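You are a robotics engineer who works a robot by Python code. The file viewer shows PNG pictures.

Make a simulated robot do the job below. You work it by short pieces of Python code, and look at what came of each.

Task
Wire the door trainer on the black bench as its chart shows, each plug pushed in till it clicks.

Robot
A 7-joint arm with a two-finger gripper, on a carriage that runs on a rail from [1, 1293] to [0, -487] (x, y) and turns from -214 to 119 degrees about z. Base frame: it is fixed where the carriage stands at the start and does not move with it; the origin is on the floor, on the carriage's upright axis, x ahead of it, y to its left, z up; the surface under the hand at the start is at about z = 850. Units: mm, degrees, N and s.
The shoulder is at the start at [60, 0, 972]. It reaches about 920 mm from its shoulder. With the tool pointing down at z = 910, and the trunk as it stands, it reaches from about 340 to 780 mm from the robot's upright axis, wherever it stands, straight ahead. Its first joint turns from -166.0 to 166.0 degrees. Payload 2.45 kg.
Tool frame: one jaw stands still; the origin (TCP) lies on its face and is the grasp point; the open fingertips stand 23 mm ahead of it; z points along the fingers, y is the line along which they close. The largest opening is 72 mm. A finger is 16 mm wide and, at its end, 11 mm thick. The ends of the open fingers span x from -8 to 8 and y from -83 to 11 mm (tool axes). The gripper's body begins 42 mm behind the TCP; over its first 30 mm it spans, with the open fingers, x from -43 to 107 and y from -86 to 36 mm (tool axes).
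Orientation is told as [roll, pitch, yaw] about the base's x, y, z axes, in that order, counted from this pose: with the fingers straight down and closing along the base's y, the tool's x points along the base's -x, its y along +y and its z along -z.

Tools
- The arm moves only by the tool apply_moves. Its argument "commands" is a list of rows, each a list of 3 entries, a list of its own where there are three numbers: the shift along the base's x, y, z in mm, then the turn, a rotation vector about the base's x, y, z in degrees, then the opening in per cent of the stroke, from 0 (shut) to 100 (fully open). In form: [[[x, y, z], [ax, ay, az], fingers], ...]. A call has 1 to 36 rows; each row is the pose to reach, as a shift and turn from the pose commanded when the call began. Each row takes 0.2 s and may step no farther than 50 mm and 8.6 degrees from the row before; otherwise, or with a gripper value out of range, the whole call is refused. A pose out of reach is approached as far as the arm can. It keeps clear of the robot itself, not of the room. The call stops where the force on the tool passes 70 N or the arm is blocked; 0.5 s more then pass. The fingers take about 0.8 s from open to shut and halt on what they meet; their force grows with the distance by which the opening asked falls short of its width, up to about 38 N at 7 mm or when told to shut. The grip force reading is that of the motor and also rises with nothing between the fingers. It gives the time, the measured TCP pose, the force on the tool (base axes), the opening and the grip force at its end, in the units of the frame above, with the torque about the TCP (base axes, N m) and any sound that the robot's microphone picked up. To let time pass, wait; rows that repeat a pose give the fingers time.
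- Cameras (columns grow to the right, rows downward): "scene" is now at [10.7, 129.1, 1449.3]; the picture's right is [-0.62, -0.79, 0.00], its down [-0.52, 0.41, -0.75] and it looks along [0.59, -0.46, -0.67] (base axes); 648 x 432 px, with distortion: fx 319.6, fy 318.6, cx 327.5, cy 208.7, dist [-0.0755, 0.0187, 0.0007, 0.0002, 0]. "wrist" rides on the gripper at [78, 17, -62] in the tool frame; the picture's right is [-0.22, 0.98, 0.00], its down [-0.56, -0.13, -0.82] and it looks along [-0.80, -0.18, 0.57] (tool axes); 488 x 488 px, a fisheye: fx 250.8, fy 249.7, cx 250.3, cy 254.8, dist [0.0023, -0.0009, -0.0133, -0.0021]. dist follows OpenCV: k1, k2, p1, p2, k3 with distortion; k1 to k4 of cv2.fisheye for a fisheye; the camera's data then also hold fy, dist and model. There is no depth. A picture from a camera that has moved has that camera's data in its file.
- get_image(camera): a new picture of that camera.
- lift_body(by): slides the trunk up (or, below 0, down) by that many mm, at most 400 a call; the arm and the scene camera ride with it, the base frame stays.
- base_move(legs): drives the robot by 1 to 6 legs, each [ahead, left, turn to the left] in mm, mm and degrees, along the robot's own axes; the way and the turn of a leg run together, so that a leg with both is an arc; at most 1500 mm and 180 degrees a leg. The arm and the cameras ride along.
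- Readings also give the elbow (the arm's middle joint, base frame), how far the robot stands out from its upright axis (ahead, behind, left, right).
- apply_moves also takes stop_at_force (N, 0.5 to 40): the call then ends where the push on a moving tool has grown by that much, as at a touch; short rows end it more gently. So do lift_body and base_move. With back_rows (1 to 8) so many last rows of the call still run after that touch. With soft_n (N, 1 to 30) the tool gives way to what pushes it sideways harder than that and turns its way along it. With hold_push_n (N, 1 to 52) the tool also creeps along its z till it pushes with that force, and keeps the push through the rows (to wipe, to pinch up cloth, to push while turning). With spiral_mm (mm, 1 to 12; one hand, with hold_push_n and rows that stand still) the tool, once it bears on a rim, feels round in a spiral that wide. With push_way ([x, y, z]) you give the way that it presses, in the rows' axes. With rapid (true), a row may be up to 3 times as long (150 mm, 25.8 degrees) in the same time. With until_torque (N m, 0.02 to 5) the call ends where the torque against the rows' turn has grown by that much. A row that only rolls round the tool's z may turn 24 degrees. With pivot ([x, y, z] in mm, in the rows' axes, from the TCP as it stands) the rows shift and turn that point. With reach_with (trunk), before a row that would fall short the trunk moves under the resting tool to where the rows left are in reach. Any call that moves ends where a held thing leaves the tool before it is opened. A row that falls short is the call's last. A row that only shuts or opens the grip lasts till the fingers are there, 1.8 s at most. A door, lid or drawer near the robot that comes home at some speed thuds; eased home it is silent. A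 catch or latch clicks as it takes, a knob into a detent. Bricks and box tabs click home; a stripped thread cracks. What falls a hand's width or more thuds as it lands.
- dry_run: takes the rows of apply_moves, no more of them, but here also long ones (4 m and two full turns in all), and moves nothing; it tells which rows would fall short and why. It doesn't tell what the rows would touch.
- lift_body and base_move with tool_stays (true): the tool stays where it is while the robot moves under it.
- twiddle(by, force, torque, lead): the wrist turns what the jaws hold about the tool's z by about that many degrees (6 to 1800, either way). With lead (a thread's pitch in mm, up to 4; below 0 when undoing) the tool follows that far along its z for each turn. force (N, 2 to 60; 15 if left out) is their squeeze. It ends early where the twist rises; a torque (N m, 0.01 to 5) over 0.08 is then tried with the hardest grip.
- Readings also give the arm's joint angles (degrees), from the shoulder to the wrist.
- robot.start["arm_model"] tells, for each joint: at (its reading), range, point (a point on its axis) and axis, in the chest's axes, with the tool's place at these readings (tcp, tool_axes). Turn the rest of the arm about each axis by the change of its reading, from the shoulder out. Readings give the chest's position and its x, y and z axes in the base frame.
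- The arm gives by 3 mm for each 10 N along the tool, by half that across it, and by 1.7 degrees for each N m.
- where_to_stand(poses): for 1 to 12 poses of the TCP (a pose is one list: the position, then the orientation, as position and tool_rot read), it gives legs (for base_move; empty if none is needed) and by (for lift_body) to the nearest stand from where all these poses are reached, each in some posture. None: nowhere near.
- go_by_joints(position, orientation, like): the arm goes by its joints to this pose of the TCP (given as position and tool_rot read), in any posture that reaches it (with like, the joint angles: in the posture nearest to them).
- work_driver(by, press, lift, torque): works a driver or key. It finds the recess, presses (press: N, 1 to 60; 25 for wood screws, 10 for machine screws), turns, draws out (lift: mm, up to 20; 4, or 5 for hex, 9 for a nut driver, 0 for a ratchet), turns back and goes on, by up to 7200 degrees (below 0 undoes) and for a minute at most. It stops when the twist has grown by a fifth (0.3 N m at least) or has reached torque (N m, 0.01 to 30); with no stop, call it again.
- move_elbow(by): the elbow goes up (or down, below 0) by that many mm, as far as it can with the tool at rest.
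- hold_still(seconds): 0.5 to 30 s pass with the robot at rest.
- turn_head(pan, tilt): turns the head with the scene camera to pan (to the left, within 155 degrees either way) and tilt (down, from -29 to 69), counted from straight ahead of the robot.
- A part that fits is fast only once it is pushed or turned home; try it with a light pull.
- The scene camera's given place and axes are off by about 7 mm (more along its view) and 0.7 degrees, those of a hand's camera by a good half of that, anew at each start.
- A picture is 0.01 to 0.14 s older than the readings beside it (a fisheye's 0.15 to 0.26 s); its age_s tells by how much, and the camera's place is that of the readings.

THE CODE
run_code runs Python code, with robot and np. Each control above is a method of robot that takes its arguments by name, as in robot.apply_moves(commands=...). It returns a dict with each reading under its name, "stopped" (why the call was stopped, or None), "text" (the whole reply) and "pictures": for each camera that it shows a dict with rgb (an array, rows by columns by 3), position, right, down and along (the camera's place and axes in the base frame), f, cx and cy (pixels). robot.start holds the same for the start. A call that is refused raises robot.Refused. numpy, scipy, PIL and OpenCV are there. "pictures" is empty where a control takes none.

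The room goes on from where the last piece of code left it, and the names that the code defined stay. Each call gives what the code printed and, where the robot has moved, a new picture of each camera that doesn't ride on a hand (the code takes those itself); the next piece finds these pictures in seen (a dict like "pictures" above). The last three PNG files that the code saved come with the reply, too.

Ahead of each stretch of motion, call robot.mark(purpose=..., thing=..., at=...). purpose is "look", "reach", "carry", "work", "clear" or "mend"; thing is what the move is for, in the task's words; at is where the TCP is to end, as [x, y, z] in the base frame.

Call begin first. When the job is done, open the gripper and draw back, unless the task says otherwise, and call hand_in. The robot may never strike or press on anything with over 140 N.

Request:
begin()

```text
The code runs in /workdir/runs/start0.
time_s: 0.0
position: [375.1, -143.5, 1369.9]
tool_rot: [0.0, -0.1, 0.0]
contact_force: [-0.3, 0.9, 1.2]
ft_torque: [0.02, 0.02, 0.02]
finger_gap: 72.1
gripper_force: 0.0
joint angles: [30.4, 5.0, 6.9, 58.6, -69.3, 157.9, -92.4]
elbow: [124.4, -31.7, 1373.2]
trunk travel left (down, up): [-455.0, 135.0]
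robot x, y, heading: [-0.1, 4.9, -0.2]
stands out: [427.0, 228.0, 1504.0, 697.0]
chest position: [0.6, -1.2, 971.7]
chest axes: [[1.0, 0.0, 0.0], [0.0, 1.0, 0.0], [0.0, 0.0, 1.0]]
head pan, tilt: [-38.2, 41.7]
at 0 s; pictures: scene
```

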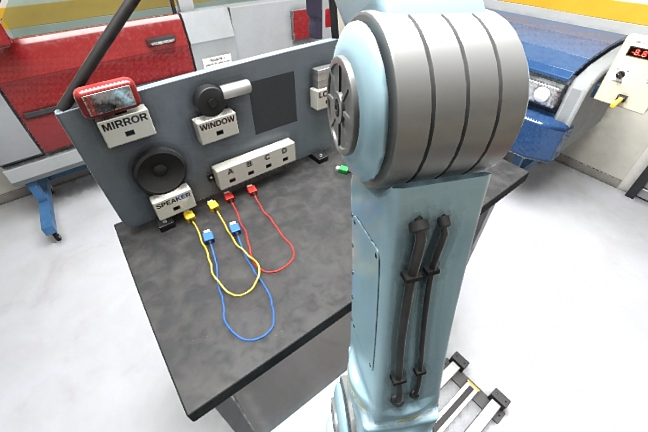

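```python
import cv2, json
from PIL import Image
print({k:v for k,v in robot.start.items() if k not in('pictures',)})
def save(p,name,scale=2):
    im=Image.fromarray(p['rgb']); im=im.resize((int(im.width*scale),int(im.height*scale)),Image.LANCZOS); im.save(name)
w=robot.get_image(camera='wrist'); print(w.keys()); 
print({k:v for k,v in w['pictures']['wrist'].items() if k!='rgb'})
save(w['pictures']['wrist'],'w.png')
s=robot.get_image(camera='scene'); print({k:v for k,v in s['pictures']['scene'].items() if k!='rgb'})
save(s['pictures']['scene'],'s.png',2.5)
```

```text
{'stopped': None, 'text': 'time_s: 0.0\nposition: [375.1, -143.5, 1369.9]\ntool_rot: [0.0, -0.1, 0.0]\ncontact_force: [-0.3, 0.9, 1.2]\nft_torque: [0.02, 0.02, 0.02]\nfinger_gap: 72.1\ngripper_force: 0.0\njoint angles: [30.4, 5.0, 6.9, 58.6, -69.3, 157.9, -92.4]\nelbow: [124.4, -31.7, 1373.2]\ntrunk travel left (down, up): [-455.0, 135.0]\nrobot x, y, heading: [-0.1, 4.9, -0.2]\nstands out: [427.0, 228.0, 1504.0, 697.0]\nchest position: [0.6, -1.2, 971.7]\nchest axes: [[1.0, 0.0, 0.0], [0.0, 1.0, 0.0], [0.0, 0.0, 1.0]]\nhead pan, tilt: [-38.2, 41.7]', 'time_s': 0.0, 'position': [375.1, -143.5, 1369.9], 'tool_rot': [0.0, -0.1, 0.0], 'contact_force': [-0.3, 0.9, 1.2], 'ft_torque': [0.02, 0.02, 0.02], 'finger_gap': 72.1, 'gripper_force': 0.0, 'joint angles': [30.4, 5.0, 6.9, 58.6, -69.3, 157.9, -92.4], 'elbow': [124.4, -31.7, 1373.2], 'trunk travel left (down, up)': [-455.0, 135.0], 'robot x, y, heading': [-0.1, 4.9, -0.2], 'stands out': [427.0, 228.0, 1504.0, 697.0], 'chest position': [0.6, -1.2, 971.7], 'chest axes': [[1.0, 0.0, 0.0], [0.0, 1.0, 0.0], [0.0, 0.0, 1.0]], 'head pan, tilt': [-38.2, 41.7], 'arm_model': {'at': [30.36, 4.96, 6.9, 58.63, -69.3, 157.93, -92.42], 'range': [[-164.0, 164.0], [-84.0, 118.0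], [-147.0, 147.0], [2.0, 147.0], [-164.0, 164.0], [-164.0, 164.0], [-172.0, 172.0]], 'point': [[60.0, 0.0, -168.4], [60.0, 0.0, 0.0], [69.1, -5.3, 121.3], [125.3, -32.9, 401.1], [194.5, -63.8, 481.5], [375.0, -143.4, 579.7], [375.1, -143.4, 509.7]], 'axis': [[0.0, 0.0, -1.0], [0.5054, 0.8629, 0.0], [0.0746, -0.0436, 0.9963], [0.3984, 0.9171, 0.0104], [0.8193, -0.361, 0.4454], [0.8657, -0.0368, -0.4993], [0.0011, 0.0005, -1.0]], 'slides': [False, False, False, False, False, False, False], 'tcp': [375.2, -143.3, 398.1], 'tool_axes': [[-1.0, 0.0005, -0.0011], [0.0005, 1.0, 0.0005], [0.0011, 0.0005, -1.0]]}}
dict_keys(['stopped', 'text', 'taken', 'pictures'])
{'position': array([ 296.6, -126. , 1432.6]), 'right': array([2.179e-01, 9.760e-01, 7.000e-04]), 'down': array([ 0.559 , -0.1254,  0.8196]), 'along': array([ 0.8001, -0.1782, -0.5729]), 'f': 250.8, 'cx': 250.3, 'cy': 254.8, 'fy': 249.7, 'dist': array([ 0.0023, -0.0009, -0.0133, -0.0021]), 'model': 'fisheye', 'age_s': 0.162}
{'position': array([  10.7,  129.1, 1449.3]), 'right': array([-0.6177, -0.7864,  0.    ]), 'down': array([-0.5233,  0.4111, -0.7464]), 'along': array([ 0.587 , -0.4611, -0.6655]), 'f': 319.6, 'cx': 327.5, 'cy': 208.7, 'fy': 318.6, 'dist': array([-0.0755,  0.0187,  0.0007,  0.0002,  0.    ]), 'model': 'radial', 'age_s': 0.018}
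at 0 s; pictures: w.png, s.png
```

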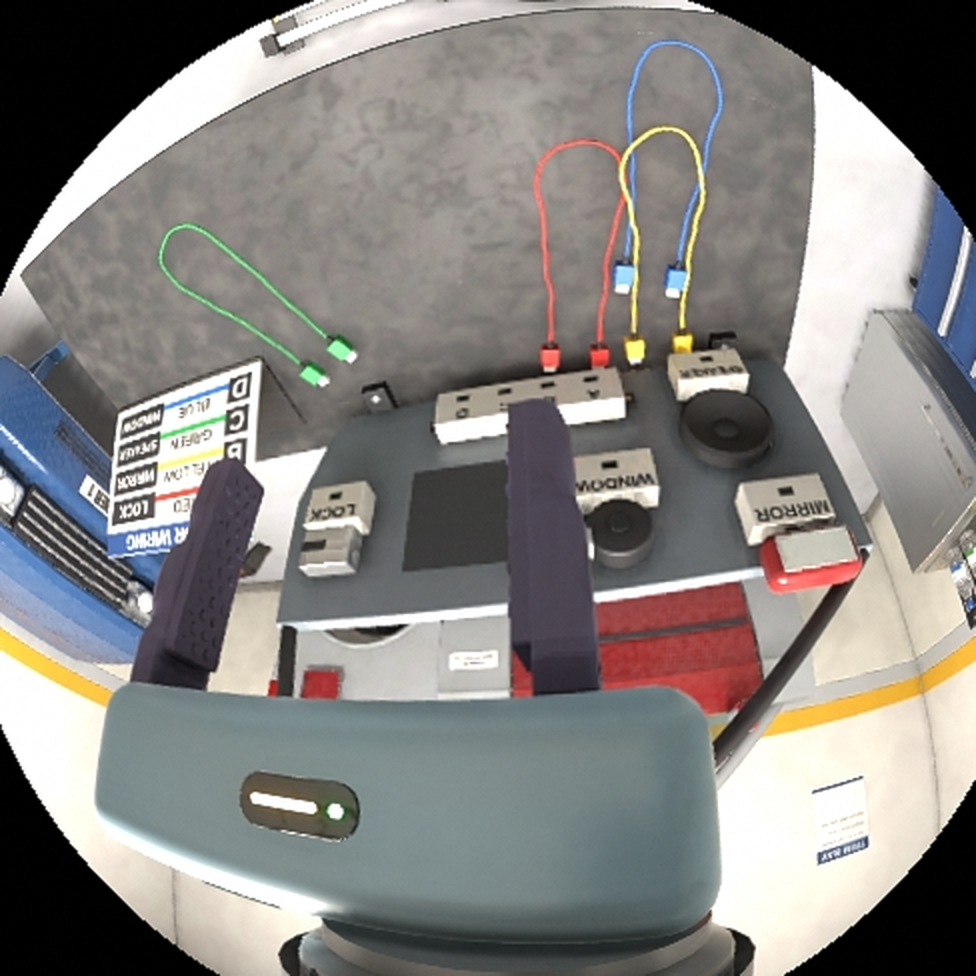

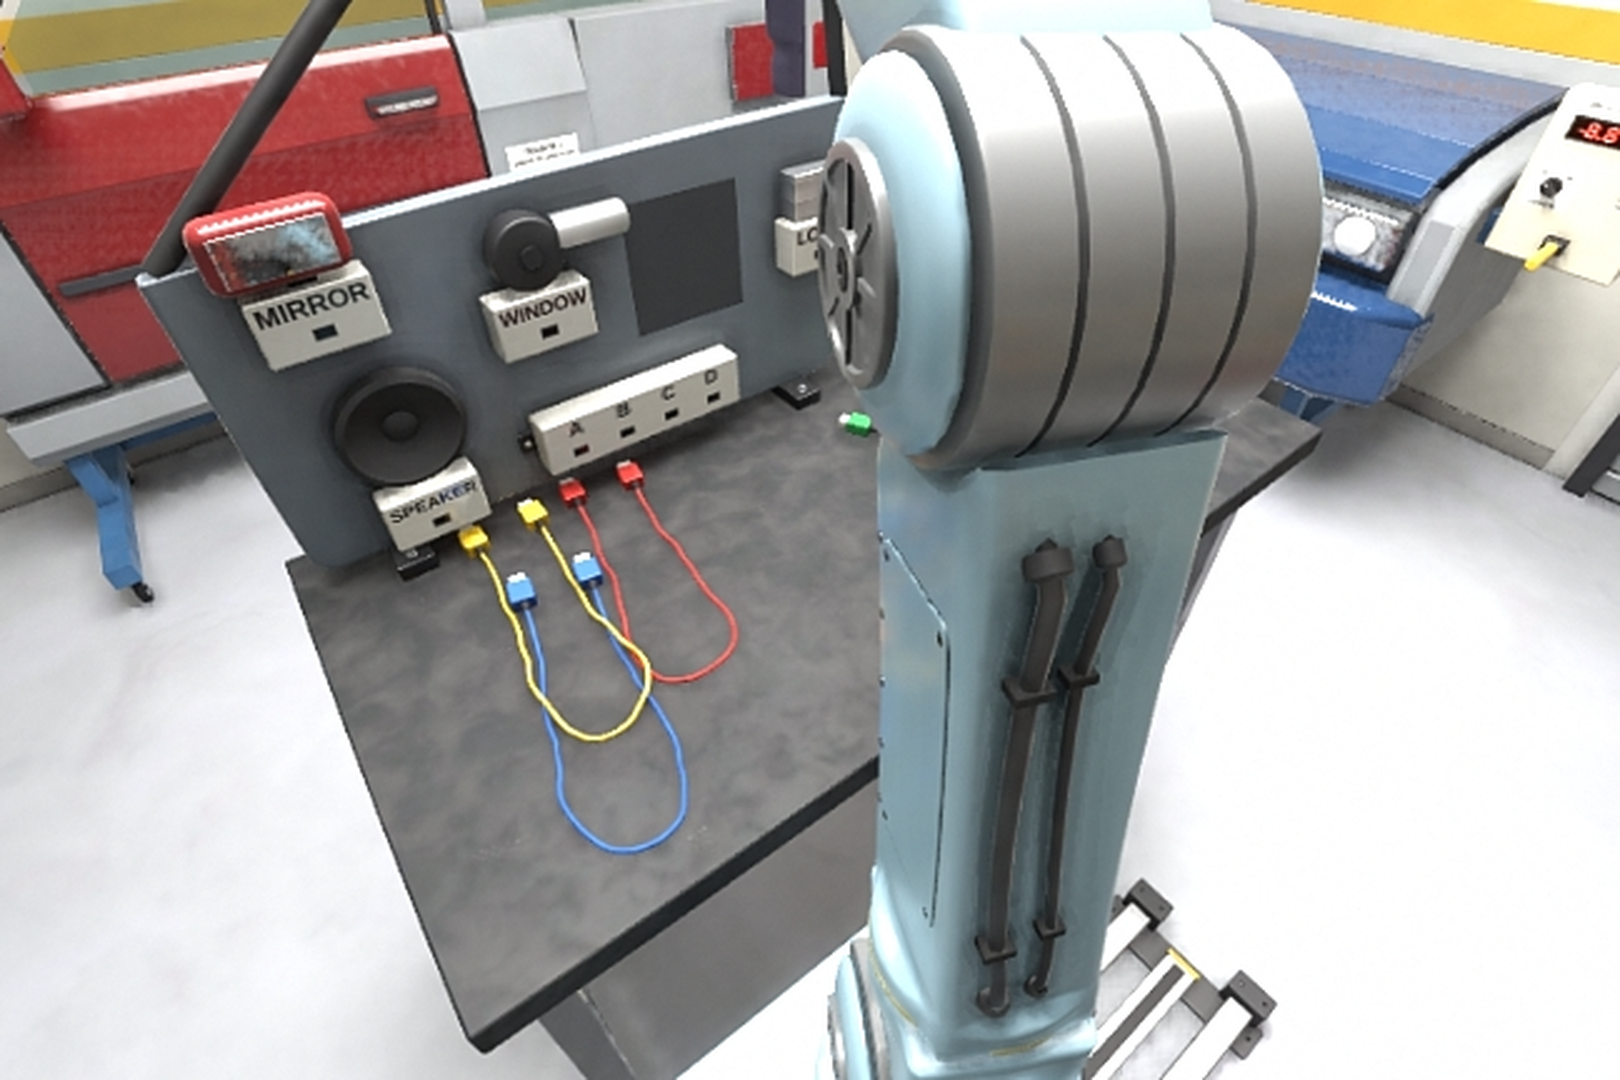

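```python
W0=w['pictures']['wrist']; S0=s['pictures']['scene']
def Kof(p): return np.array([[p['f'],0,p['cx']],[0,p['fy'],p['cy']],[0,0,1.]])
def Rof(p): return np.array([p['right'],p['down'],p['along']]).T
def ray(p,u,v):
    if p['model']=='fisheye':
        x=(u-p['cx'])/p['f']; y=(v-p['cy'])/p['fy']; td=np.hypot(x,y); k=p['dist']; t=td
        for i in range(30):
            f=t*(1+k[0]*t**2+k[1]*t**4+k[2]*t**6+k[3]*t**8)-td
            t-=f/(1+3*k[0]*t**2+5*k[1]*t**4+7*k[2]*t**6+9*k[3]*t**8)
        d=np.array([x/max(td,1e-9)*np.sin(t),y/max(td,1e-9)*np.sin(t),np.cos(t)])
    else:
        q=cv2.undistortPoints(np.array([[[u,v]]],float),Kof(p),np.array(p['dist'],float))[0,0]
        d=np.array([q[0],q[1],1.])
    d=Rof(p)@d
    return np.array(p['position'],float),d/np.linalg.norm(d)
def proj(p,P):
    P=np.asarray(P,float); c=(P-p['position'])@Rof(p)
    x,y,z=c[...,0],c[...,1],c[...,2]; k=p['dist']
    if p['model']=='fisheye':
        r=np.hypot(x,y); t=np.arctan2(r,z); td=t*(1+k[0]*t**2+k[1]*t**4+k[2]*t**6+k[3]*t**8)
        a=x/np.maximum(r,1e-9)*td; b=y/np.maximum(r,1e-9)*td
    else:
        a=x/z;b=y/z;r2=a*a+b*b;m=1+k[0]*r2+k[1]*r2**2+k[4]*r2**3
        a,b=a*m+2*k[2]*a*b+k[3]*(r2+2*a*a), b*m+k[2]*(r2+2*b*b)+2*k[3]*a*b
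    return np.stack([a*p['f']+p['cx'],b*p['fy']+p['cy']],-1)
def tri(obs):
    A=np.zeros((3,3));b=np.zeros(3);rs=[ray(*o) for o in obs]
    for o,d in rs:
        M=np.eye(3)-np.outer(d,d);A+=M;b+=M@o
    P=np.linalg.solve(A,b)
    return P,[float(np.linalg.norm(np.cross(P-o,d))) for o,d in rs]
def hit(p,u,v,ax,val):
    o,d=ray(p,u,v); return o+d*(val-o[ax])/d[ax]
def crop(p,u0,v0,u1,v1,name,sc=8,grid=10,rot=False):
    im=cv2.resize(p['rgb'][v0:v1,u0:u1],None,fx=sc,fy=sc,interpolation=cv2.INTER_CUBIC).copy()
    if rot: im=im[::-1,::-1].copy()
    elif grid:
        for u in range((u0//grid+1)*grid,u1,grid):
            x=int((u-u0+.5)*sc); cv2.line(im,(x,0),(x,8),(255,0,255),1); cv2.putText(im,str(u),(x-12,20),0,.4,(255,0,255),1)
        for v in range((v0//grid+1)*grid,v1,grid):
            y=int((v-v0+.5)*sc); cv2.line(im,(0,y),(8,y),(255,0,255),1); cv2.putText(im,str(v),(10,y+4),0,.4,(255,0,255),1)
    Image.fromarray(im).save(name)
crop(W0,40,165,145,290,'a.png',8,rot=True)
crop(W0,140,120,440,280,'b.png',5)
crop(S0,80,100,360,260,'c.png',6)
```

```text
at 0 s; pictures: a.png, b.png, c.png
```

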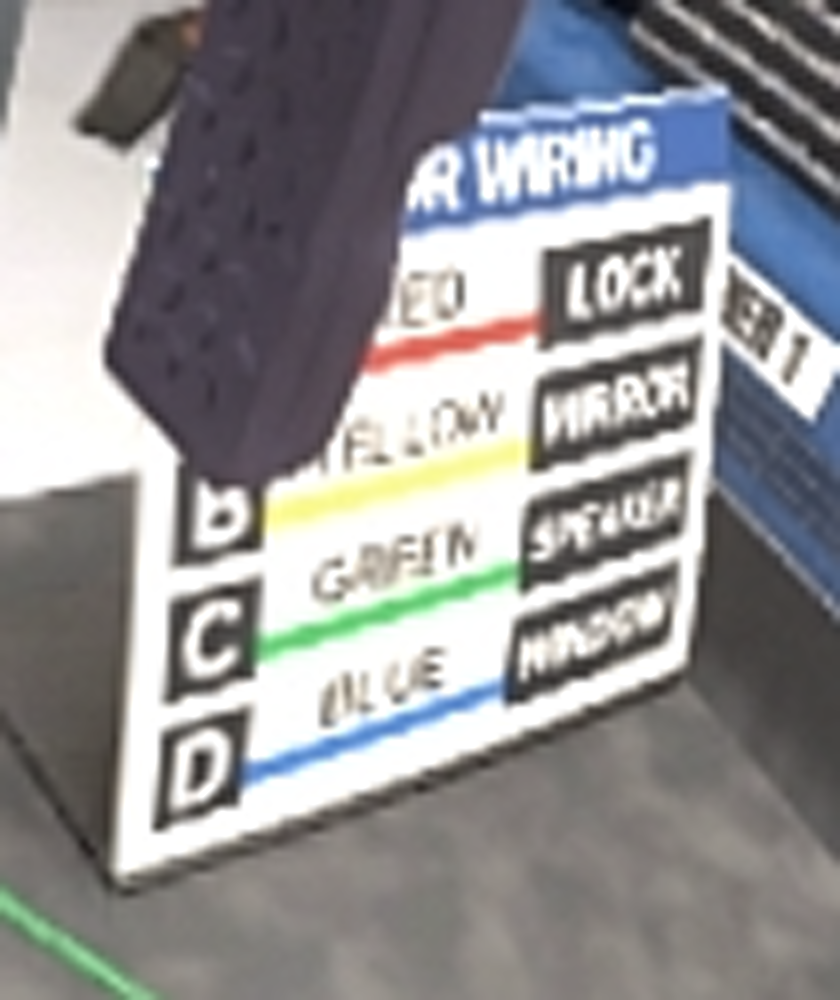

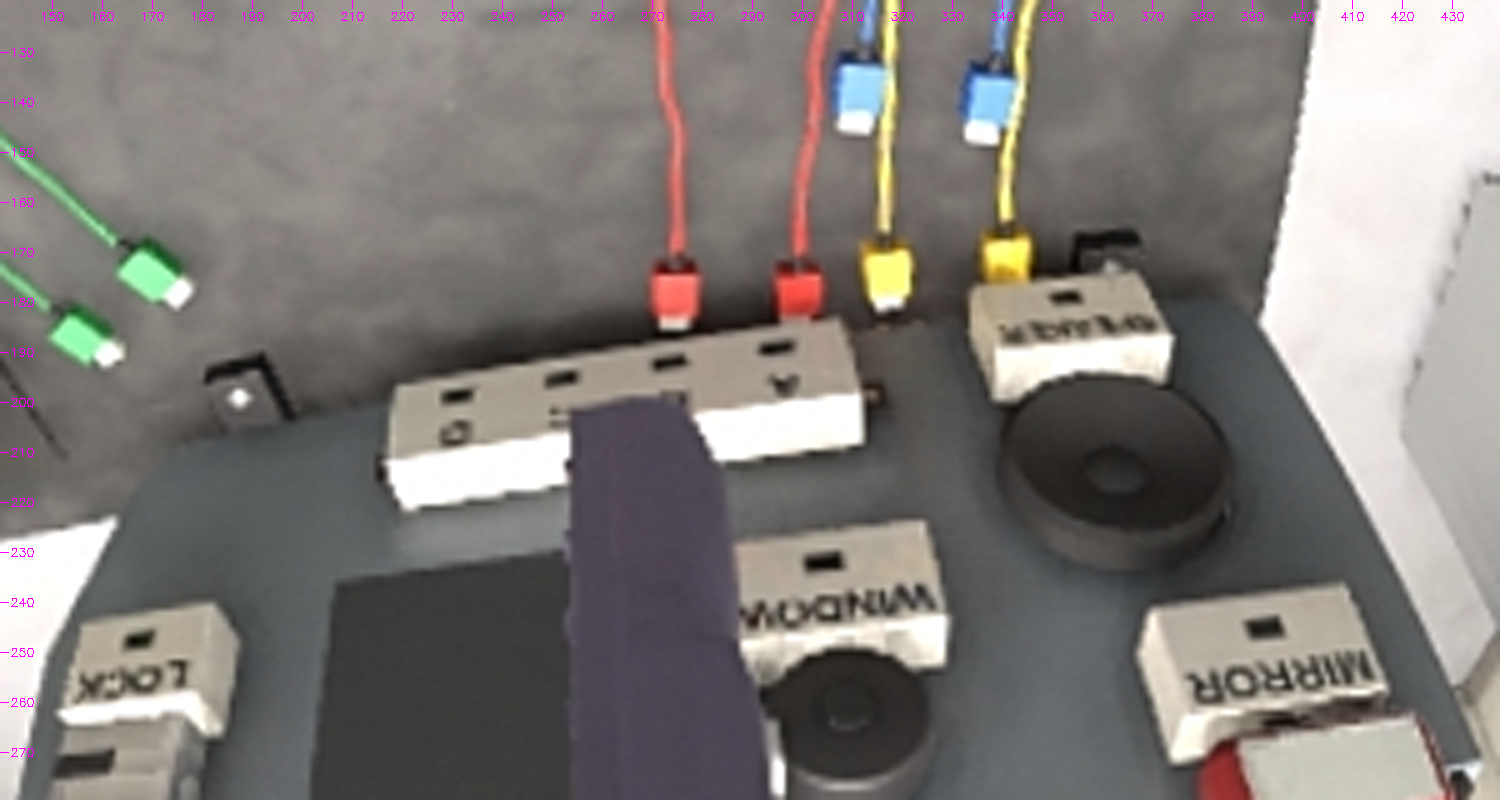

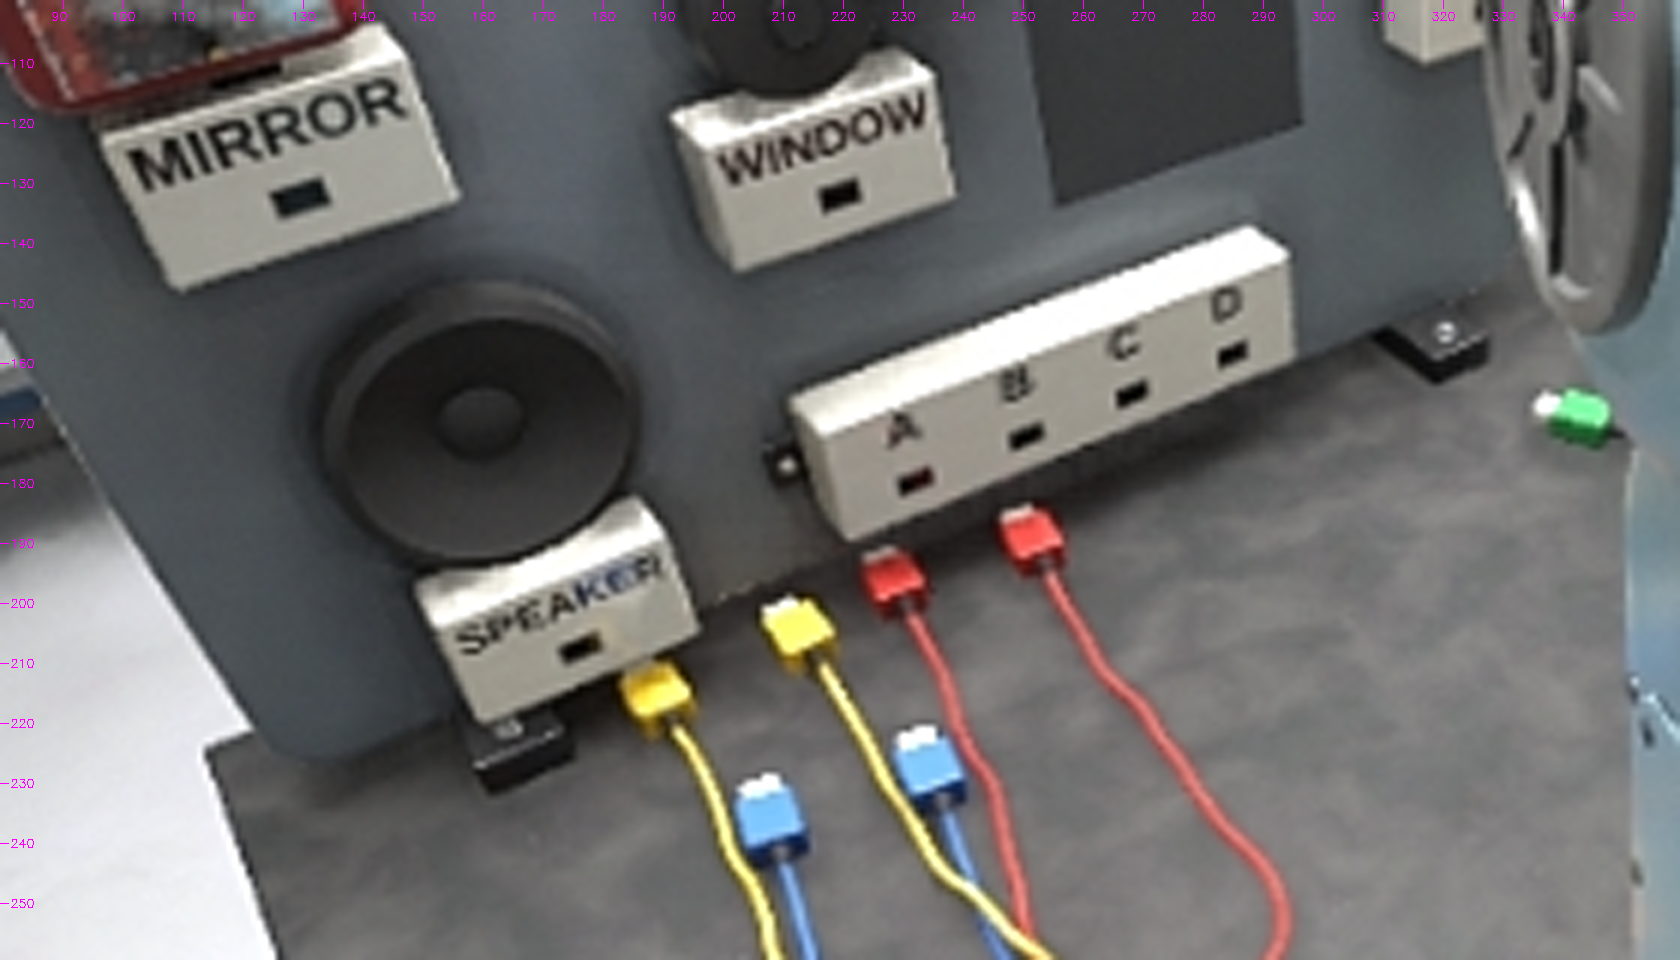

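```python
wb=lambda x,y:(W0,140+x/5-.5,120+y/5-.5)
sc=lambda x,y:(S0,80+x/6-.5,100+y/6-.5)
pts={'A':(wb(776,347),sc(915,481)),'B':(wb(669,362),sc(1026,436)),'C':(wb(562,378),sc(1131,394)),'D':(wb(457,396),sc(1232,353)),
'SPK':(wb(1066,297),sc(580,648)),'WIN':(wb(824,561),sc(841,195)),'MIR':(wb(1264,627),sc(300,197)),
'r1':(wb(676,295),sc(1032,530)),'r2':(wb(799,297),sc(895,576)),'y1':(wb(887,272),sc(799,627)),'y2':(wb(1007,262),sc(657,688)),
'b1':(wb(858,88),sc(929,765)),'b2':(wb(987,98),sc(772,816)),'g1':(wb(147,273),sc(1580,412)),'foot':(wb(239,397),sc(1444,331)),
'spkc':(wb(1115,472),sc(481,423)),'winc':(wb(848,705),sc(795,25))}
for k,v in pts.items():
    P,e=tri(v); print(k,P.round(1),np.round(e,1))
for x in (545,555,565): print('LOCK',hit(*wb(140,639),0,x))
for n,(u,v) in dict(g1=(147,273),g1t=(178,292),g2=(80,337),g2t=(108,354)).items(): print(n,hit(*wb(u,v),2,862))
for u,v in [(287/2.5,562/2.5),(470/2.5,1035/2.5),(1320/2.5,428/2.5)]: print(hit(S0,u,v,2,850))
```

```text
A [ 739.3 -103.5  919.5] [0. 0.]
B [ 738.5 -161.3  920.2] [0.1 0.1]
C [ 738.6 -219.6  919.6] [0.4 0.4]
D [ 738.3 -278.3  920.2] [0.5 0.5]
SPK [739.   60.5 905.8] [0.7 0.7]
WIN [ 738.2 -100.  1070.5] [1. 1.]
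MIR [ 738.9   90.6 1136.2] [1.5 1.5]
r1 [ 732.6 -153.   870.5] [0.2 0.2]
r2 [749.4 -85.1 865.6] [1. 1.]
y1 [739.8 -33.  866.6] [0.2 0.2]
y2 [740.6  36.6 867.3] [0.9 0.9]
b1 [619.  -41.4 865. ] [0.3 0.3]
b2 [632.4  25.6 865.3] [0.1 0.1]
g1 [ 649.5 -439.   863.8] [2.8 2.8]
foot [ 746.7 -420.2  873.7] [1.9 1.9]
spkc [ 771.7   60.2 1007.8] [1.6 1.6]
winc [ 745.9  -99.8 1143.1] [1.8 1.8]
LOCK [ 545.         -304.50438002 1222.54773291]
LOCK [ 555.         -311.69054669 1214.09152248]
LOCK [ 565.         -318.87671336 1205.63531205]
g1 [ 648.75761471 -442.11999772  862.        ]
g1t [ 667.12193294 -430.20856823  862.        ]
g2 [ 680.41395761 -504.28273649  862.        ]
g2t [ 698.23086778 -493.36515035  862.        ]
[848.58327654 214.95719104 850.        ]
[276.22956855 217.89570386 850.        ]
[ 272.97841465 -933.45889564  850.        ]
at 0 s; pictures: none, as the robot has not moved
```

```python
print('LOCK',hit(*wb(140,639),0,738.6))
for n,(x,y) in dict(stripBL=(850,541),stripBR=(1296,357),stripTL=(826,434),stripTR=(1291,256),spkBL=(478,724),spkBR=(699,631),spkTL=(442,625),spkTR=(670,540),winBL=(738,272),winBR=(956,193),mirBL=(181,291),mirBR=(460,195),mirTR=(410,60)).items():
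    print(n,hit(*sc(x,y),0,738.7).round(1))
print('strip back top', tri([wb(863,441),sc(789,396)]), tri([wb(402,508),sc(1252,226)]))
print('dark', tri([wb(336,584),sc(1302,123)]))
def ortho(p,z,x0,x1,y0,y1,res=1.):
    xs=np.arange(x1,x0,-res); ys=np.arange(y1,y0,-res)
    X,Y=np.meshgrid(xs,ys,indexing='ij'); uv=proj(p,np.stack([X,Y,np.full_like(X,z)],-1)).astype(np.float32)
    im=cv2.remap(p['rgb'],uv[...,0],uv[...,1],cv2.INTER_CUBIC).copy()
    st=50 if res>=.5 else 10
    for x in range(int(np.ceil(x0/st))*st,int(x1),st):
        r=int((x1-x)/res); cv2.line(im,(0,r),(10,r),(255,0,255),1); cv2.putText(im,str(x),(12,r+4),0,.4,(255,0,255),1)
    for y in range(int(np.ceil(y0/st))*st,int(y1),st):
        c=int((y1-y)/res); cv2.line(im,(c,0),(c,10),(255,0,255),1); cv2.putText(im,str(y),(c-14,22),0,.4,(255,0,255),1)
    return im
Image.fromarray(ortho(W0,856,250,850,-750,250,.7)).save('a.png')
crop(W0,355,225,450,305,'b.png',10)
crop(S0,50,60,170,160,'c.png',9)
```

```text
LOCK [ 738.6        -443.6285667  1058.83549898]
stripBL [738.7 -66.5 902.4]
stripBR [ 738.7 -315.6  902.8]
stripTL [738.7 -68.9 962. ]
stripTR [ 738.7 -317.2  962.2]
spkBL [738.7 110.4 889. ]
spkBR [738.7  10.5 888.4]
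spkTL [738.7 106.5 943.4]
spkTR [738.7   9.2 940.2]
winBL [ 738.7  -51.3 1051.1]
winBR [ 738.7 -150.5 1053.4]
mirBL [ 738.7  137.8 1115. ]
mirBR [ 738.7   39.5 1117.9]
mirTR [ 738.7   39.3 1171. ]
strip back top (array([771.41282549, -65.89871264, 966.50733598]), [0.2616638961345237, 0.2616638961344482]) (array([ 775.80419745, -318.44811852,  962.37546561]), [0.5367212701336592, 0.5367212701336005])
dark (array([ 777.74852508, -353.52202198, 1008.58285234]), [0.07120686258092557, 0.07120686258086628])
at 0 s; pictures: a.png, b.png, c.png
```

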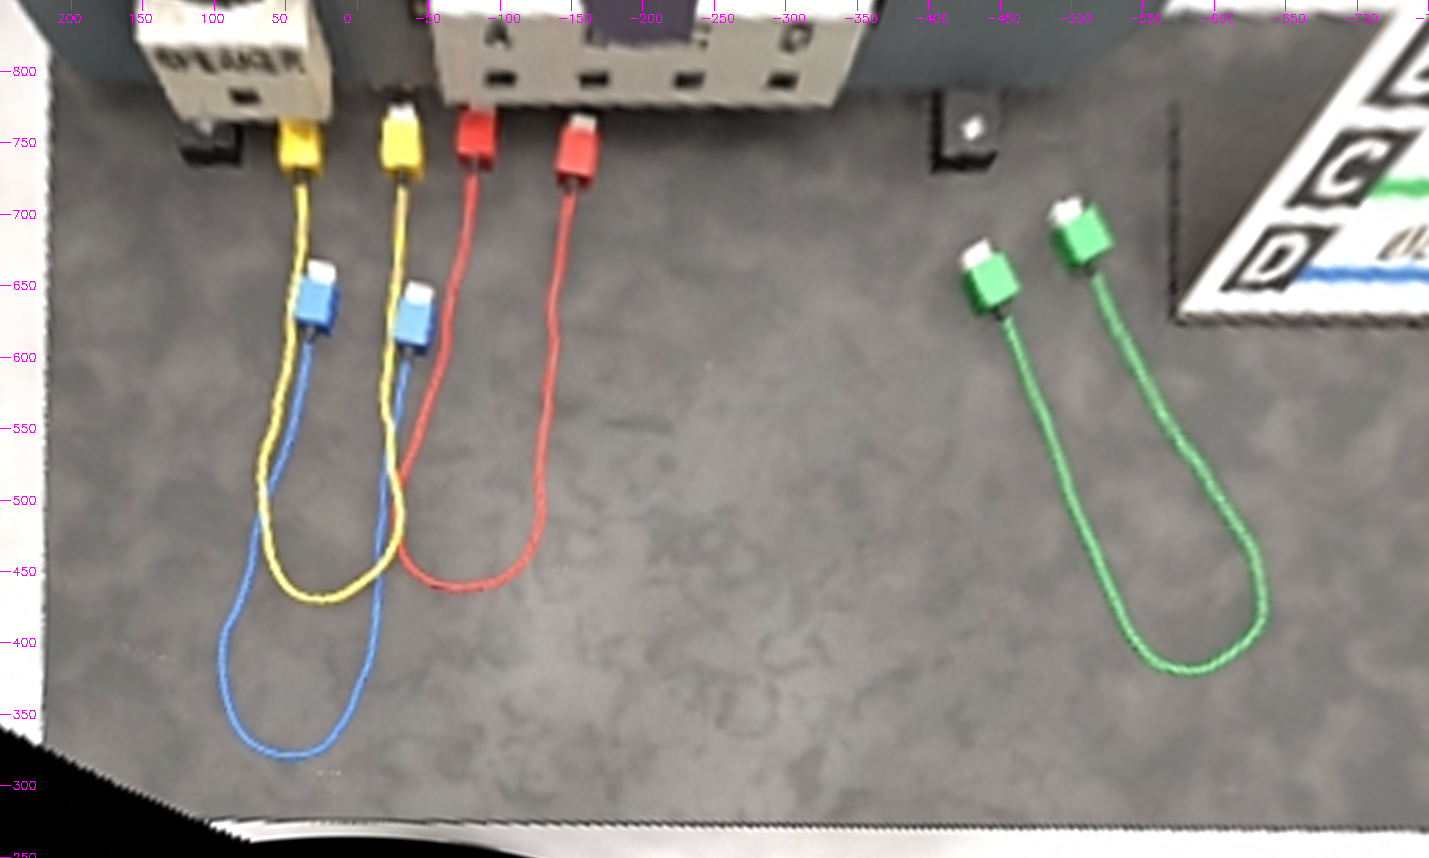

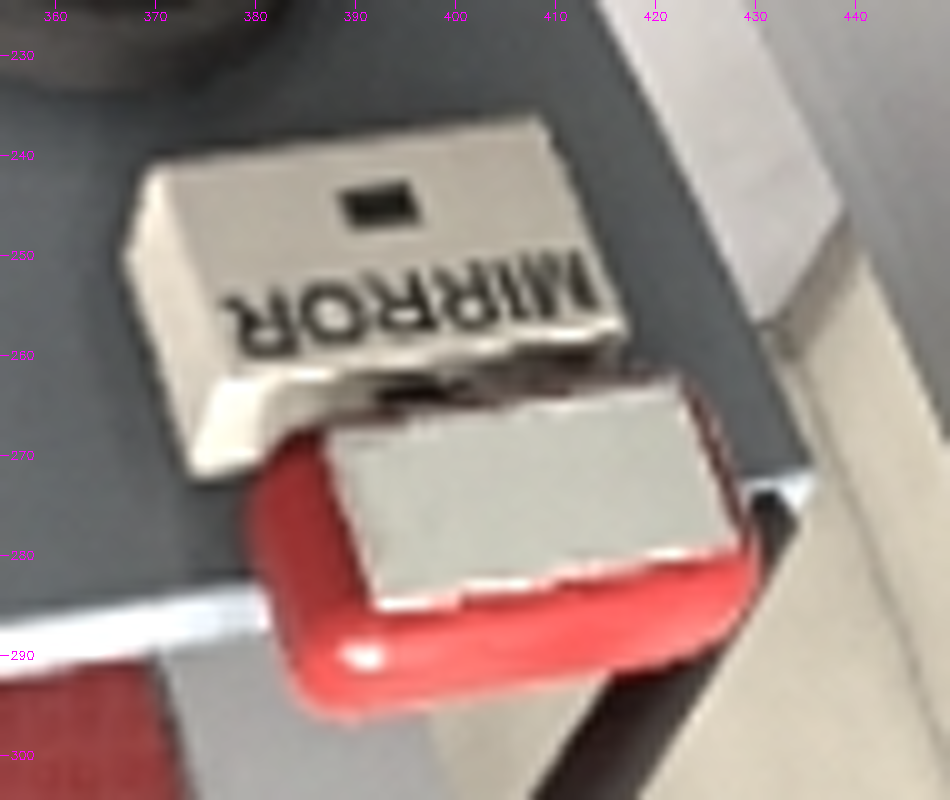

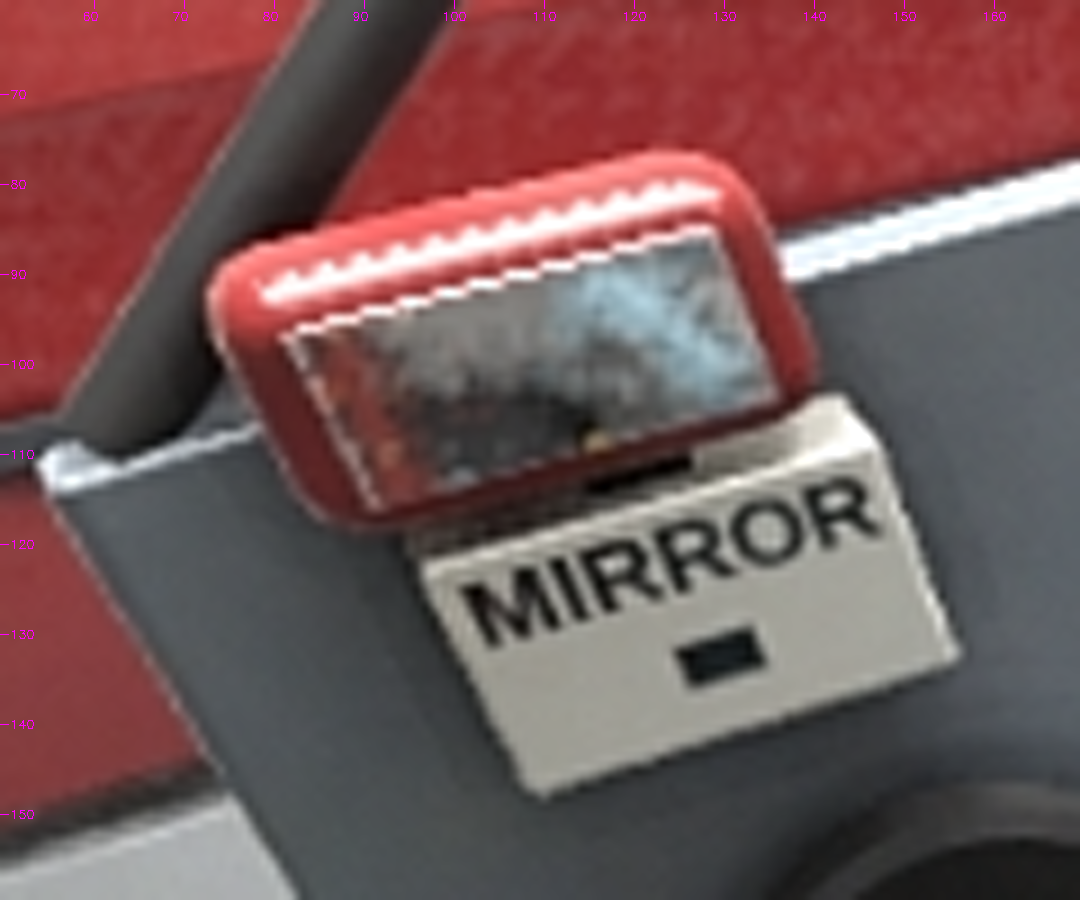

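```python
from scipy.spatial.transform import Rotation as Rot
wb2=lambda x,y:(W0,355+x/10-.5,225+y/10-.5)
sc2=lambda x,y:(S0,50+x/9-.5,60+y/9-.5)
for a,b in [((325,430),(778,400)),((676,385),(382,510)),((376,608),(714,230)),((737,548),(285,338))]:
    print('mirror glass',tri([wb2(*a),sc2(*b)]))
R0=np.diag([-1.,1,-1])
def Rtool(rot): return Rot.from_euler('xyz',rot,degrees=True).as_matrix()@R0
def rotof(R): return Rot.from_matrix(R@R0.T).as_euler('xyz',degrees=True)
def Rg(th,yaw=0,flip=False):
    R=Rot.from_euler('z',yaw,degrees=True).as_matrix()@Rot.from_euler('y',-th,degrees=True).as_matrix()@R0
    if flip: R=R@np.diag([-1.,-1,1])
    return R
print(Rg(30).round(2), rotof(Rg(30)))
P0=np.array(robot.start['position']); Rs=Rtool(robot.start['tool_rot'])
for th,fl in [(30,False),(50,True)]:
  for P in [(720,-20,880),(720,100,1150),(720,-440,1080),(620,30,880)]:
    R=Rg(th,0,fl)
    rv=Rot.from_matrix(R@Rs.T).as_rotvec(degrees=True)
    r=robot.dry_run(commands=[[list(np.array(P)-P0),list(rv),50]])
    print(th,fl,P,r['text'])
```

```text
mirror glass (array([ 734.11931491,   58.3873164 , 1192.00657819]), [1.7003948885815754, 1.7003948885816422])
mirror glass (array([ 732.40094146,  141.82311751, 1193.76106053]), [3.233117419243289, 3.233117419243284])
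mirror glass (array([ 735.0421543 ,   58.02247161, 1231.72719529]), [2.4998443460756885, 2.499844346075616])
mirror glass (array([ 735.14999811,  143.75307046, 1231.9656293 ]), [3.2189746396427754, 3.2189746396429397])
[[-0.87  0.    0.5 ]
 [ 0.    1.    0.  ]
 [-0.5   0.   -0.87]] [  0. -30.   0.]
30 False (720, -20, 880) every row is in reach
30 False (720, 100, 1150) every row is in reach
30 False (720, -440, 1080) would fall short: row 1 (row 1: the arm is stretched; short by 74.0 mm and 4.0 degrees; no clear posture reaches the last pose from here; it does with the tool turned by [-18.0, -21.0, -11.0] degrees about the base axes; with reach_with the robot looks for a place from which the rows are in reach)
30 False (620, 30, 880) every row is in reach
50 True (720, -20, 880) every row is in reach
50 True (720, 100, 1150) every row is in reach
50 True (720, -440, 1080) every row is in reach
50 True (620, 30, 880) every row is in reach
at 0 s; pictures: scene
```

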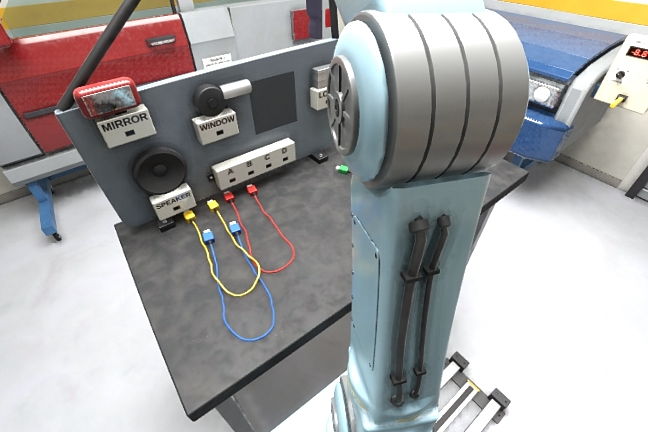

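```python
def w2tool(p,pos,R):
    q=dict(p); q['position']=R.T@(p['position']-pos)
    for k in('right','down','along'): q[k]=R.T@p[k]
    return q
WT=w2tool(W0,P0,Rs); print(WT['position'])
for u,v in [(130,686),(300,700),(450,700),(600,690),(680,690)]: print(hit(WT,u/2,v/2,2,-42))
robot.mark(purpose='look',thing='door trainer',at=list(P0))
r=robot.turn_head(pan=-25,tilt=26); print(r['text'])
S1=robot.get_image(camera='scene')['pictures']['scene']; save(S1,'s.png',2.5); print(S1['position'])
```

```text
[ 78.39044835  17.5        -62.83691278]
[ -12.23591995 -109.0144882   -42.        ]
[ -8.20765402 -43.93081956 -42.        ]
[ -6.74528096 -10.77063287 -42.        ]
[ -6.30722827  15.80939852 -42.        ]
[-13.75923369  30.38084475 -42.        ]
time_s: 1.2
position: [375.1, -143.4, 1369.9]
tool_rot: [0.0, -0.1, 0.0]
contact_force: [-0.1, 0.1, 0.0]
ft_torque: [-0.01, 0.0, 0.02]
finger_gap: 72.1
gripper_force: 0.0
joint angles: [30.4, 5.0, 6.9, 58.6, -69.3, 157.9, -92.4]
elbow: [124.4, -31.7, 1373.2]
trunk travel left (down, up): [-455.0, 135.0]
robot x, y, heading: [-0.1, 4.9, -0.2]
stands out: [427.0, 228.0, 1504.0, 697.0]
chest position: [0.6, -1.2, 971.7]
chest axes: [[1.0, 0.0, 0.0], [0.0, 1.0, 0.0], [0.0, 0.0, 1.0]]
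head pan, tilt: [-24.9, 26.0]
[  30.   142.8 1475.4]
at 1 s; pictures: scene, s.png
```

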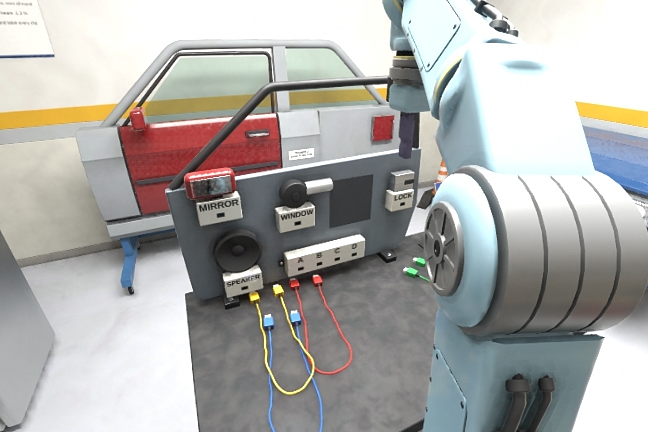

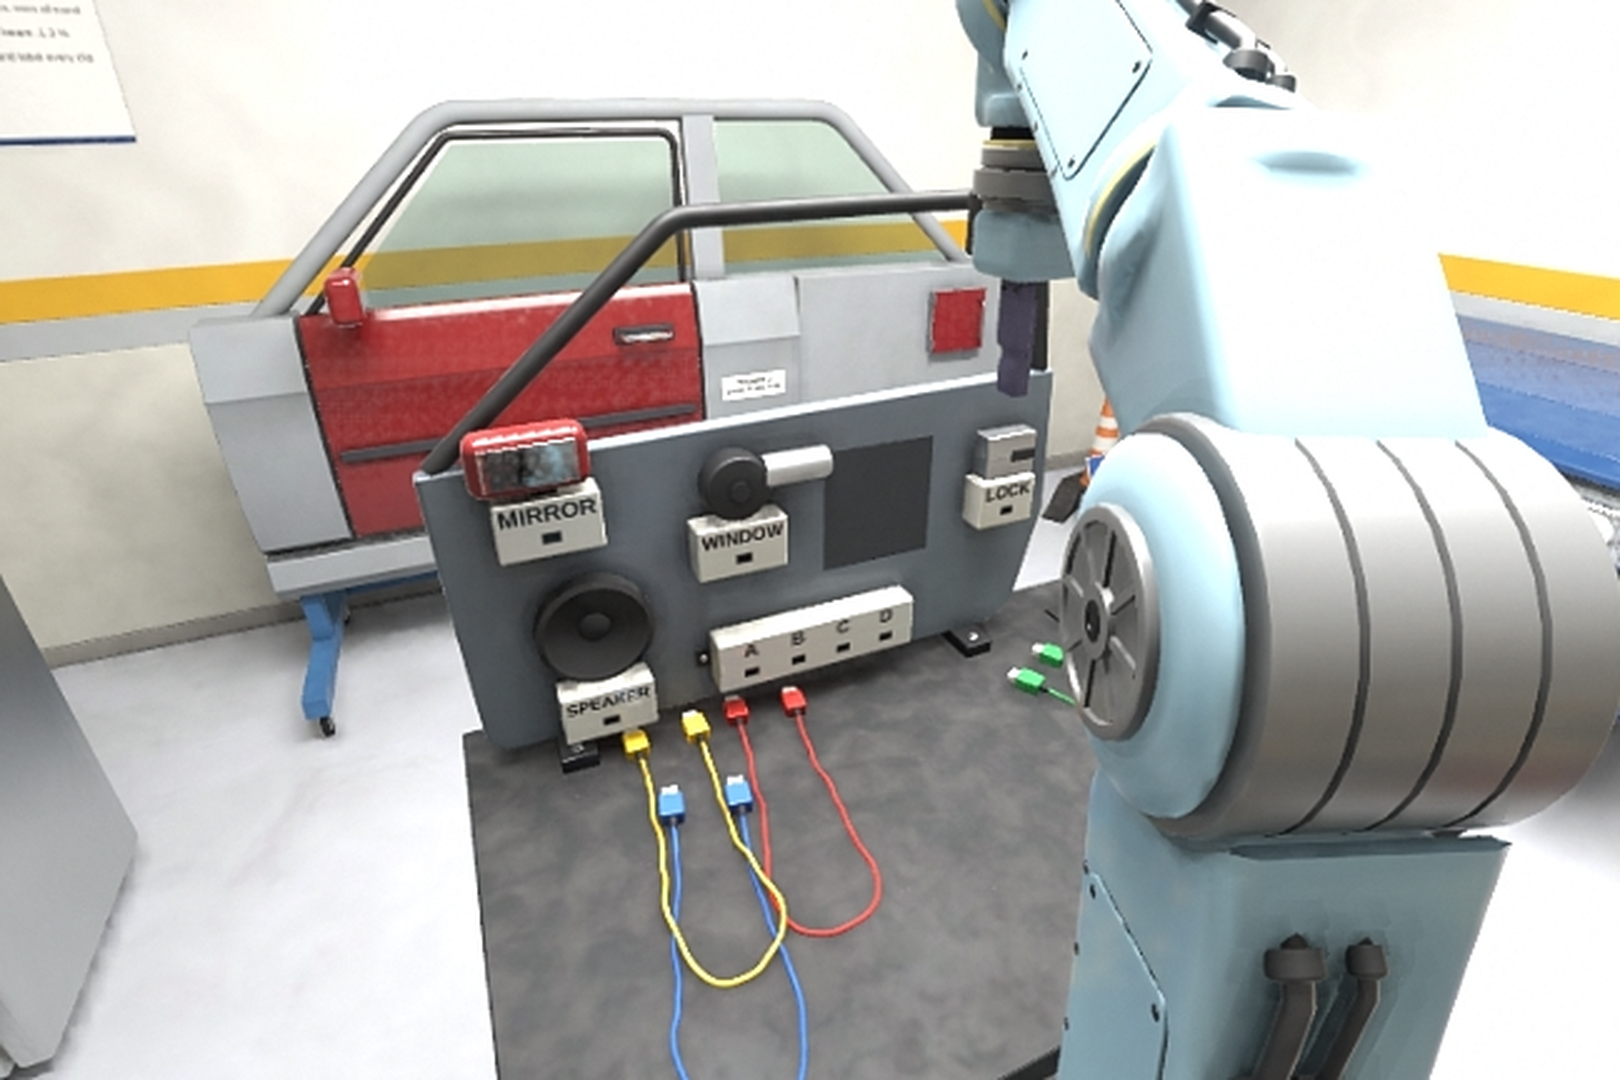

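```python
def overlay(p,u0,v0,u1,v1,name,segs,sc=8):
    crop(p,u0,v0,u1,v1,name,sc)
    im=np.array(Image.open(name))
    for a,b,col in segs:
        t=np.linspace(0,1,12)[:,None]; uv=proj(p,np.array(a)*(1-t)+np.array(b)*t)
        xy=((uv-[u0,v0]+.5)*sc).round().astype(np.int32)
        cv2.polylines(im,[xy],False,col,1)
    Image.fromarray(im).save(name)
def boxsegs(lo,hi,pos,R,col):
    import itertools
    out=[]
    C=[np.array(c,float) for c in itertools.product(*zip(lo,hi))]
    for i in range(8):
        for j in range(i+1,8):
            if bin(i^j).count('1')==1: out.append((pos+R@C[i],pos+R@C[j],col))
    return out
segs=boxsegs((-43,-86,-72),(107,36,-42),P0,Rs,(255,0,0))+boxsegs((-8,0,-42),(8,11,23),P0,Rs,(0,255,0))
overlay(S1,365,20,485,170,'a.png',segs,7)
ST=w2tool(S1,P0,Rs)
for n,(x,y) in dict(tip=(1012,396),bodybot=(975,268),bodytop=(975,212),ring=(974,172),r2=(983,143),w=(975,120),w2=(960,20)).items():
    print(n,hit(ST,x/2.5,y/2.5,1,20).round(1))
```

```text
tip [16.9 20.  19.7]
bodybot [-25.5  20.  -41.2]
bodytop [-29.3  20.  -70.1]
ring [-32.8  20.  -90.2]
r2 [ -26.6   20.  -104.5]
w [ -35.1   20.  -115.6]
w2 [ -54.4   20.  -164. ]
at 1 s; pictures: a.png
```

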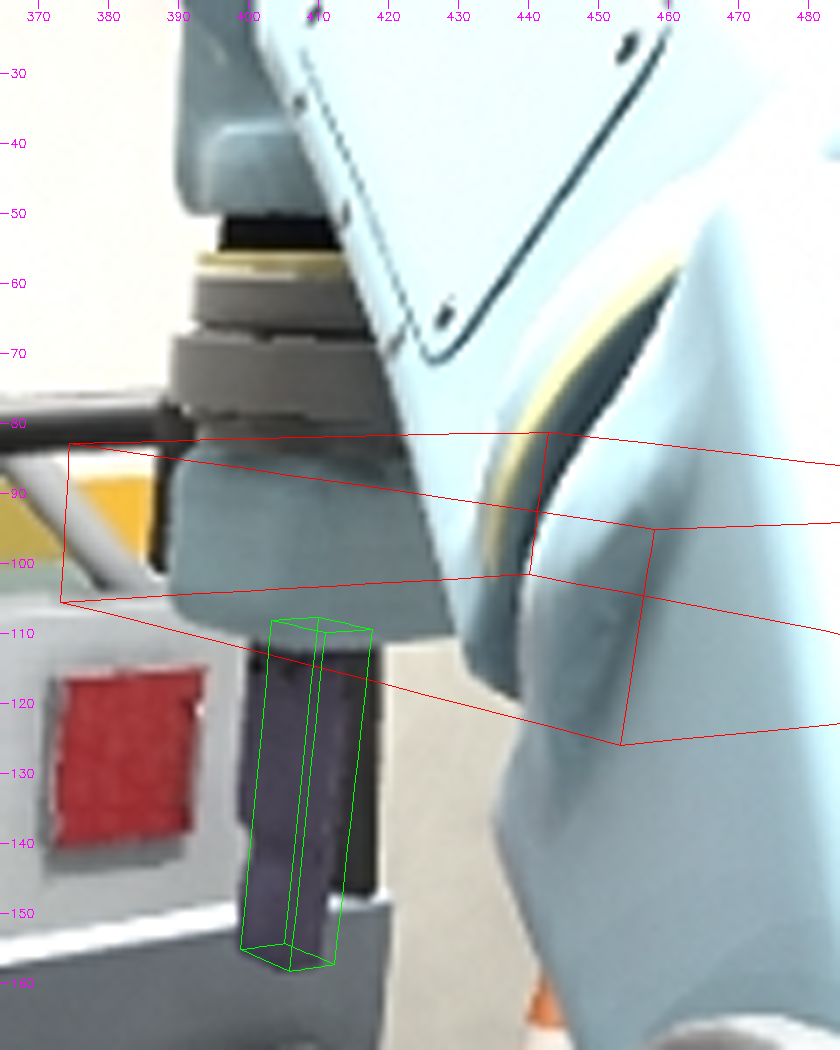

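```python
from scipy.spatial.transform import Slerp
from scipy.interpolate import PchipInterpolator
class St: pass
st=St(); st.P=P0.copy(); st.R=Rs.copy(); st.g=100.; st.last=r
def plan(wps,step=40.,astep=7.,ease=True):
    # wps: list of (pos,R or None,gap_mm or None); smooth path from the commanded pose
    Ps=[st.P];Rs_=[st.R];gs=[st.g]
    for p,R,g in wps:
        Ps.append(np.array(p,float));Rs_.append(Rs_[-1] if R is None else R);gs.append(gs[-1] if g is None else g/72*100)
    d=[max(np.linalg.norm(Ps[i+1]-Ps[i])/step,np.degrees(Rot.from_matrix(Rs_[i+1]@Rs_[i].T).magnitude())/astep,1e-3) for i in range(len(wps))]
    t=np.r_[0,np.cumsum(d)]; f=PchipInterpolator(t,np.array(Ps)); sl=Slerp(t,Rot.from_matrix(Rs_))
    n=max(1,int(np.ceil(t[-1])))
    while True:
        u=np.arange(1,n+1)/n
        if ease and n>2: u=.6*u+.4*(u*u*(3-2*u))
        ts=np.clip(u*t[-1],0,t[-1]); PP=f(ts); RR=sl(ts)
        dp=np.linalg.norm(np.diff(np.vstack([st.P,PP]),axis=0),axis=1)
        al=Rot.concatenate([Rot.from_matrix(st.R),RR]); da=np.degrees((al[1:]*al[:-1].inv()).magnitude())
        if dp.max()<min(49,step*1.25) and da.max()<8.4: break
        n+=1
    rows=[[list(map(float,PP[i]-st.P)),list(map(float,(RR[i]*Rot.from_matrix(st.R).inv()).as_rotvec(degrees=True))),float(np.interp(ts[i],t,gs))] for i in range(n)]
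    return rows,Ps[-1],Rs_[-1],gs[-1]
def brief(r):
    keys=['time_s','position','tool_rot','contact_force','ft_torque','finger_gap','gripper_force','joint angles','stopped']
    print({k:r.get(k) for k in keys})
    known=('time_s','position','tool_rot','contact_force','ft_torque','finger_gap','gripper_force','joint angles','elbow','trunk travel','robot x','stands out','chest','head pan')
    for l in r['text'].split('\n'):
        if not l.startswith(known): print('   >>',l)
def sync(r): st.P=np.array(r['position'],float); st.R=Rtool(r['tool_rot'])
def go(wps,step=40.,astep=7.,check=True,**kw):
    rows,P,R,g=plan(wps,step,astep)
    if check:
        t=robot.dry_run(commands=rows)['text']
        if 'every row is in reach' not in t: raise RuntimeError(t)
    r=robot.apply_moves(commands=rows,**kw); st.last=r; st.g=g
    if r['stopped']: sync(r)
    else: st.P,st.R=P,R
    brief(r); return r
shots={}
def shot(name,show=True):
    p=robot.get_image(camera='wrist')['pictures']['wrist']; p=dict(p)
    p['tcp']=np.array(st.last['position']); p['R']=Rtool(st.last['tool_rot']); shots[name]=p
    if show:
        Image.fromarray(p['rgb'][::-1,::-1]).resize((976,976),Image.LANCZOS).save('w.png')
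    return p
robot.mark(purpose='reach',thing='yellow plug',at=[725,53,876])
go([((520,-20,1150),Rg(16),55),((650,53,945),Rg(30),42)])
import time; time.sleep(.4)
p=shot('y2a')
S2=robot.get_image(camera='scene')['pictures']['scene']
segs=boxsegs((-43,-86,-72),(107,36,-42),p['tcp'],p['R'],(255,0,0))
overlay(S2,190,160,380,330,'a.png',segs,6)
```

```text
{'time_s': 4.9, 'position': [649.1, 53.5, 943.7], 'tool_rot': [0.0, -30.0, -0.2], 'contact_force': [-0.4, 0.8, -0.3], 'ft_torque': [-0.01, -0.03, 0.03], 'finger_gap': 41.6, 'gripper_force': 0.7, 'joint angles': [-2.1, 31.2, 5.6, 103.0, -25.6, 19.9, 19.3], 'stopped': None}
   >> joints allow a turn about the tool's z of: [240.0, -220.0]
at 5 s; pictures: scene, w.png, a.png
```

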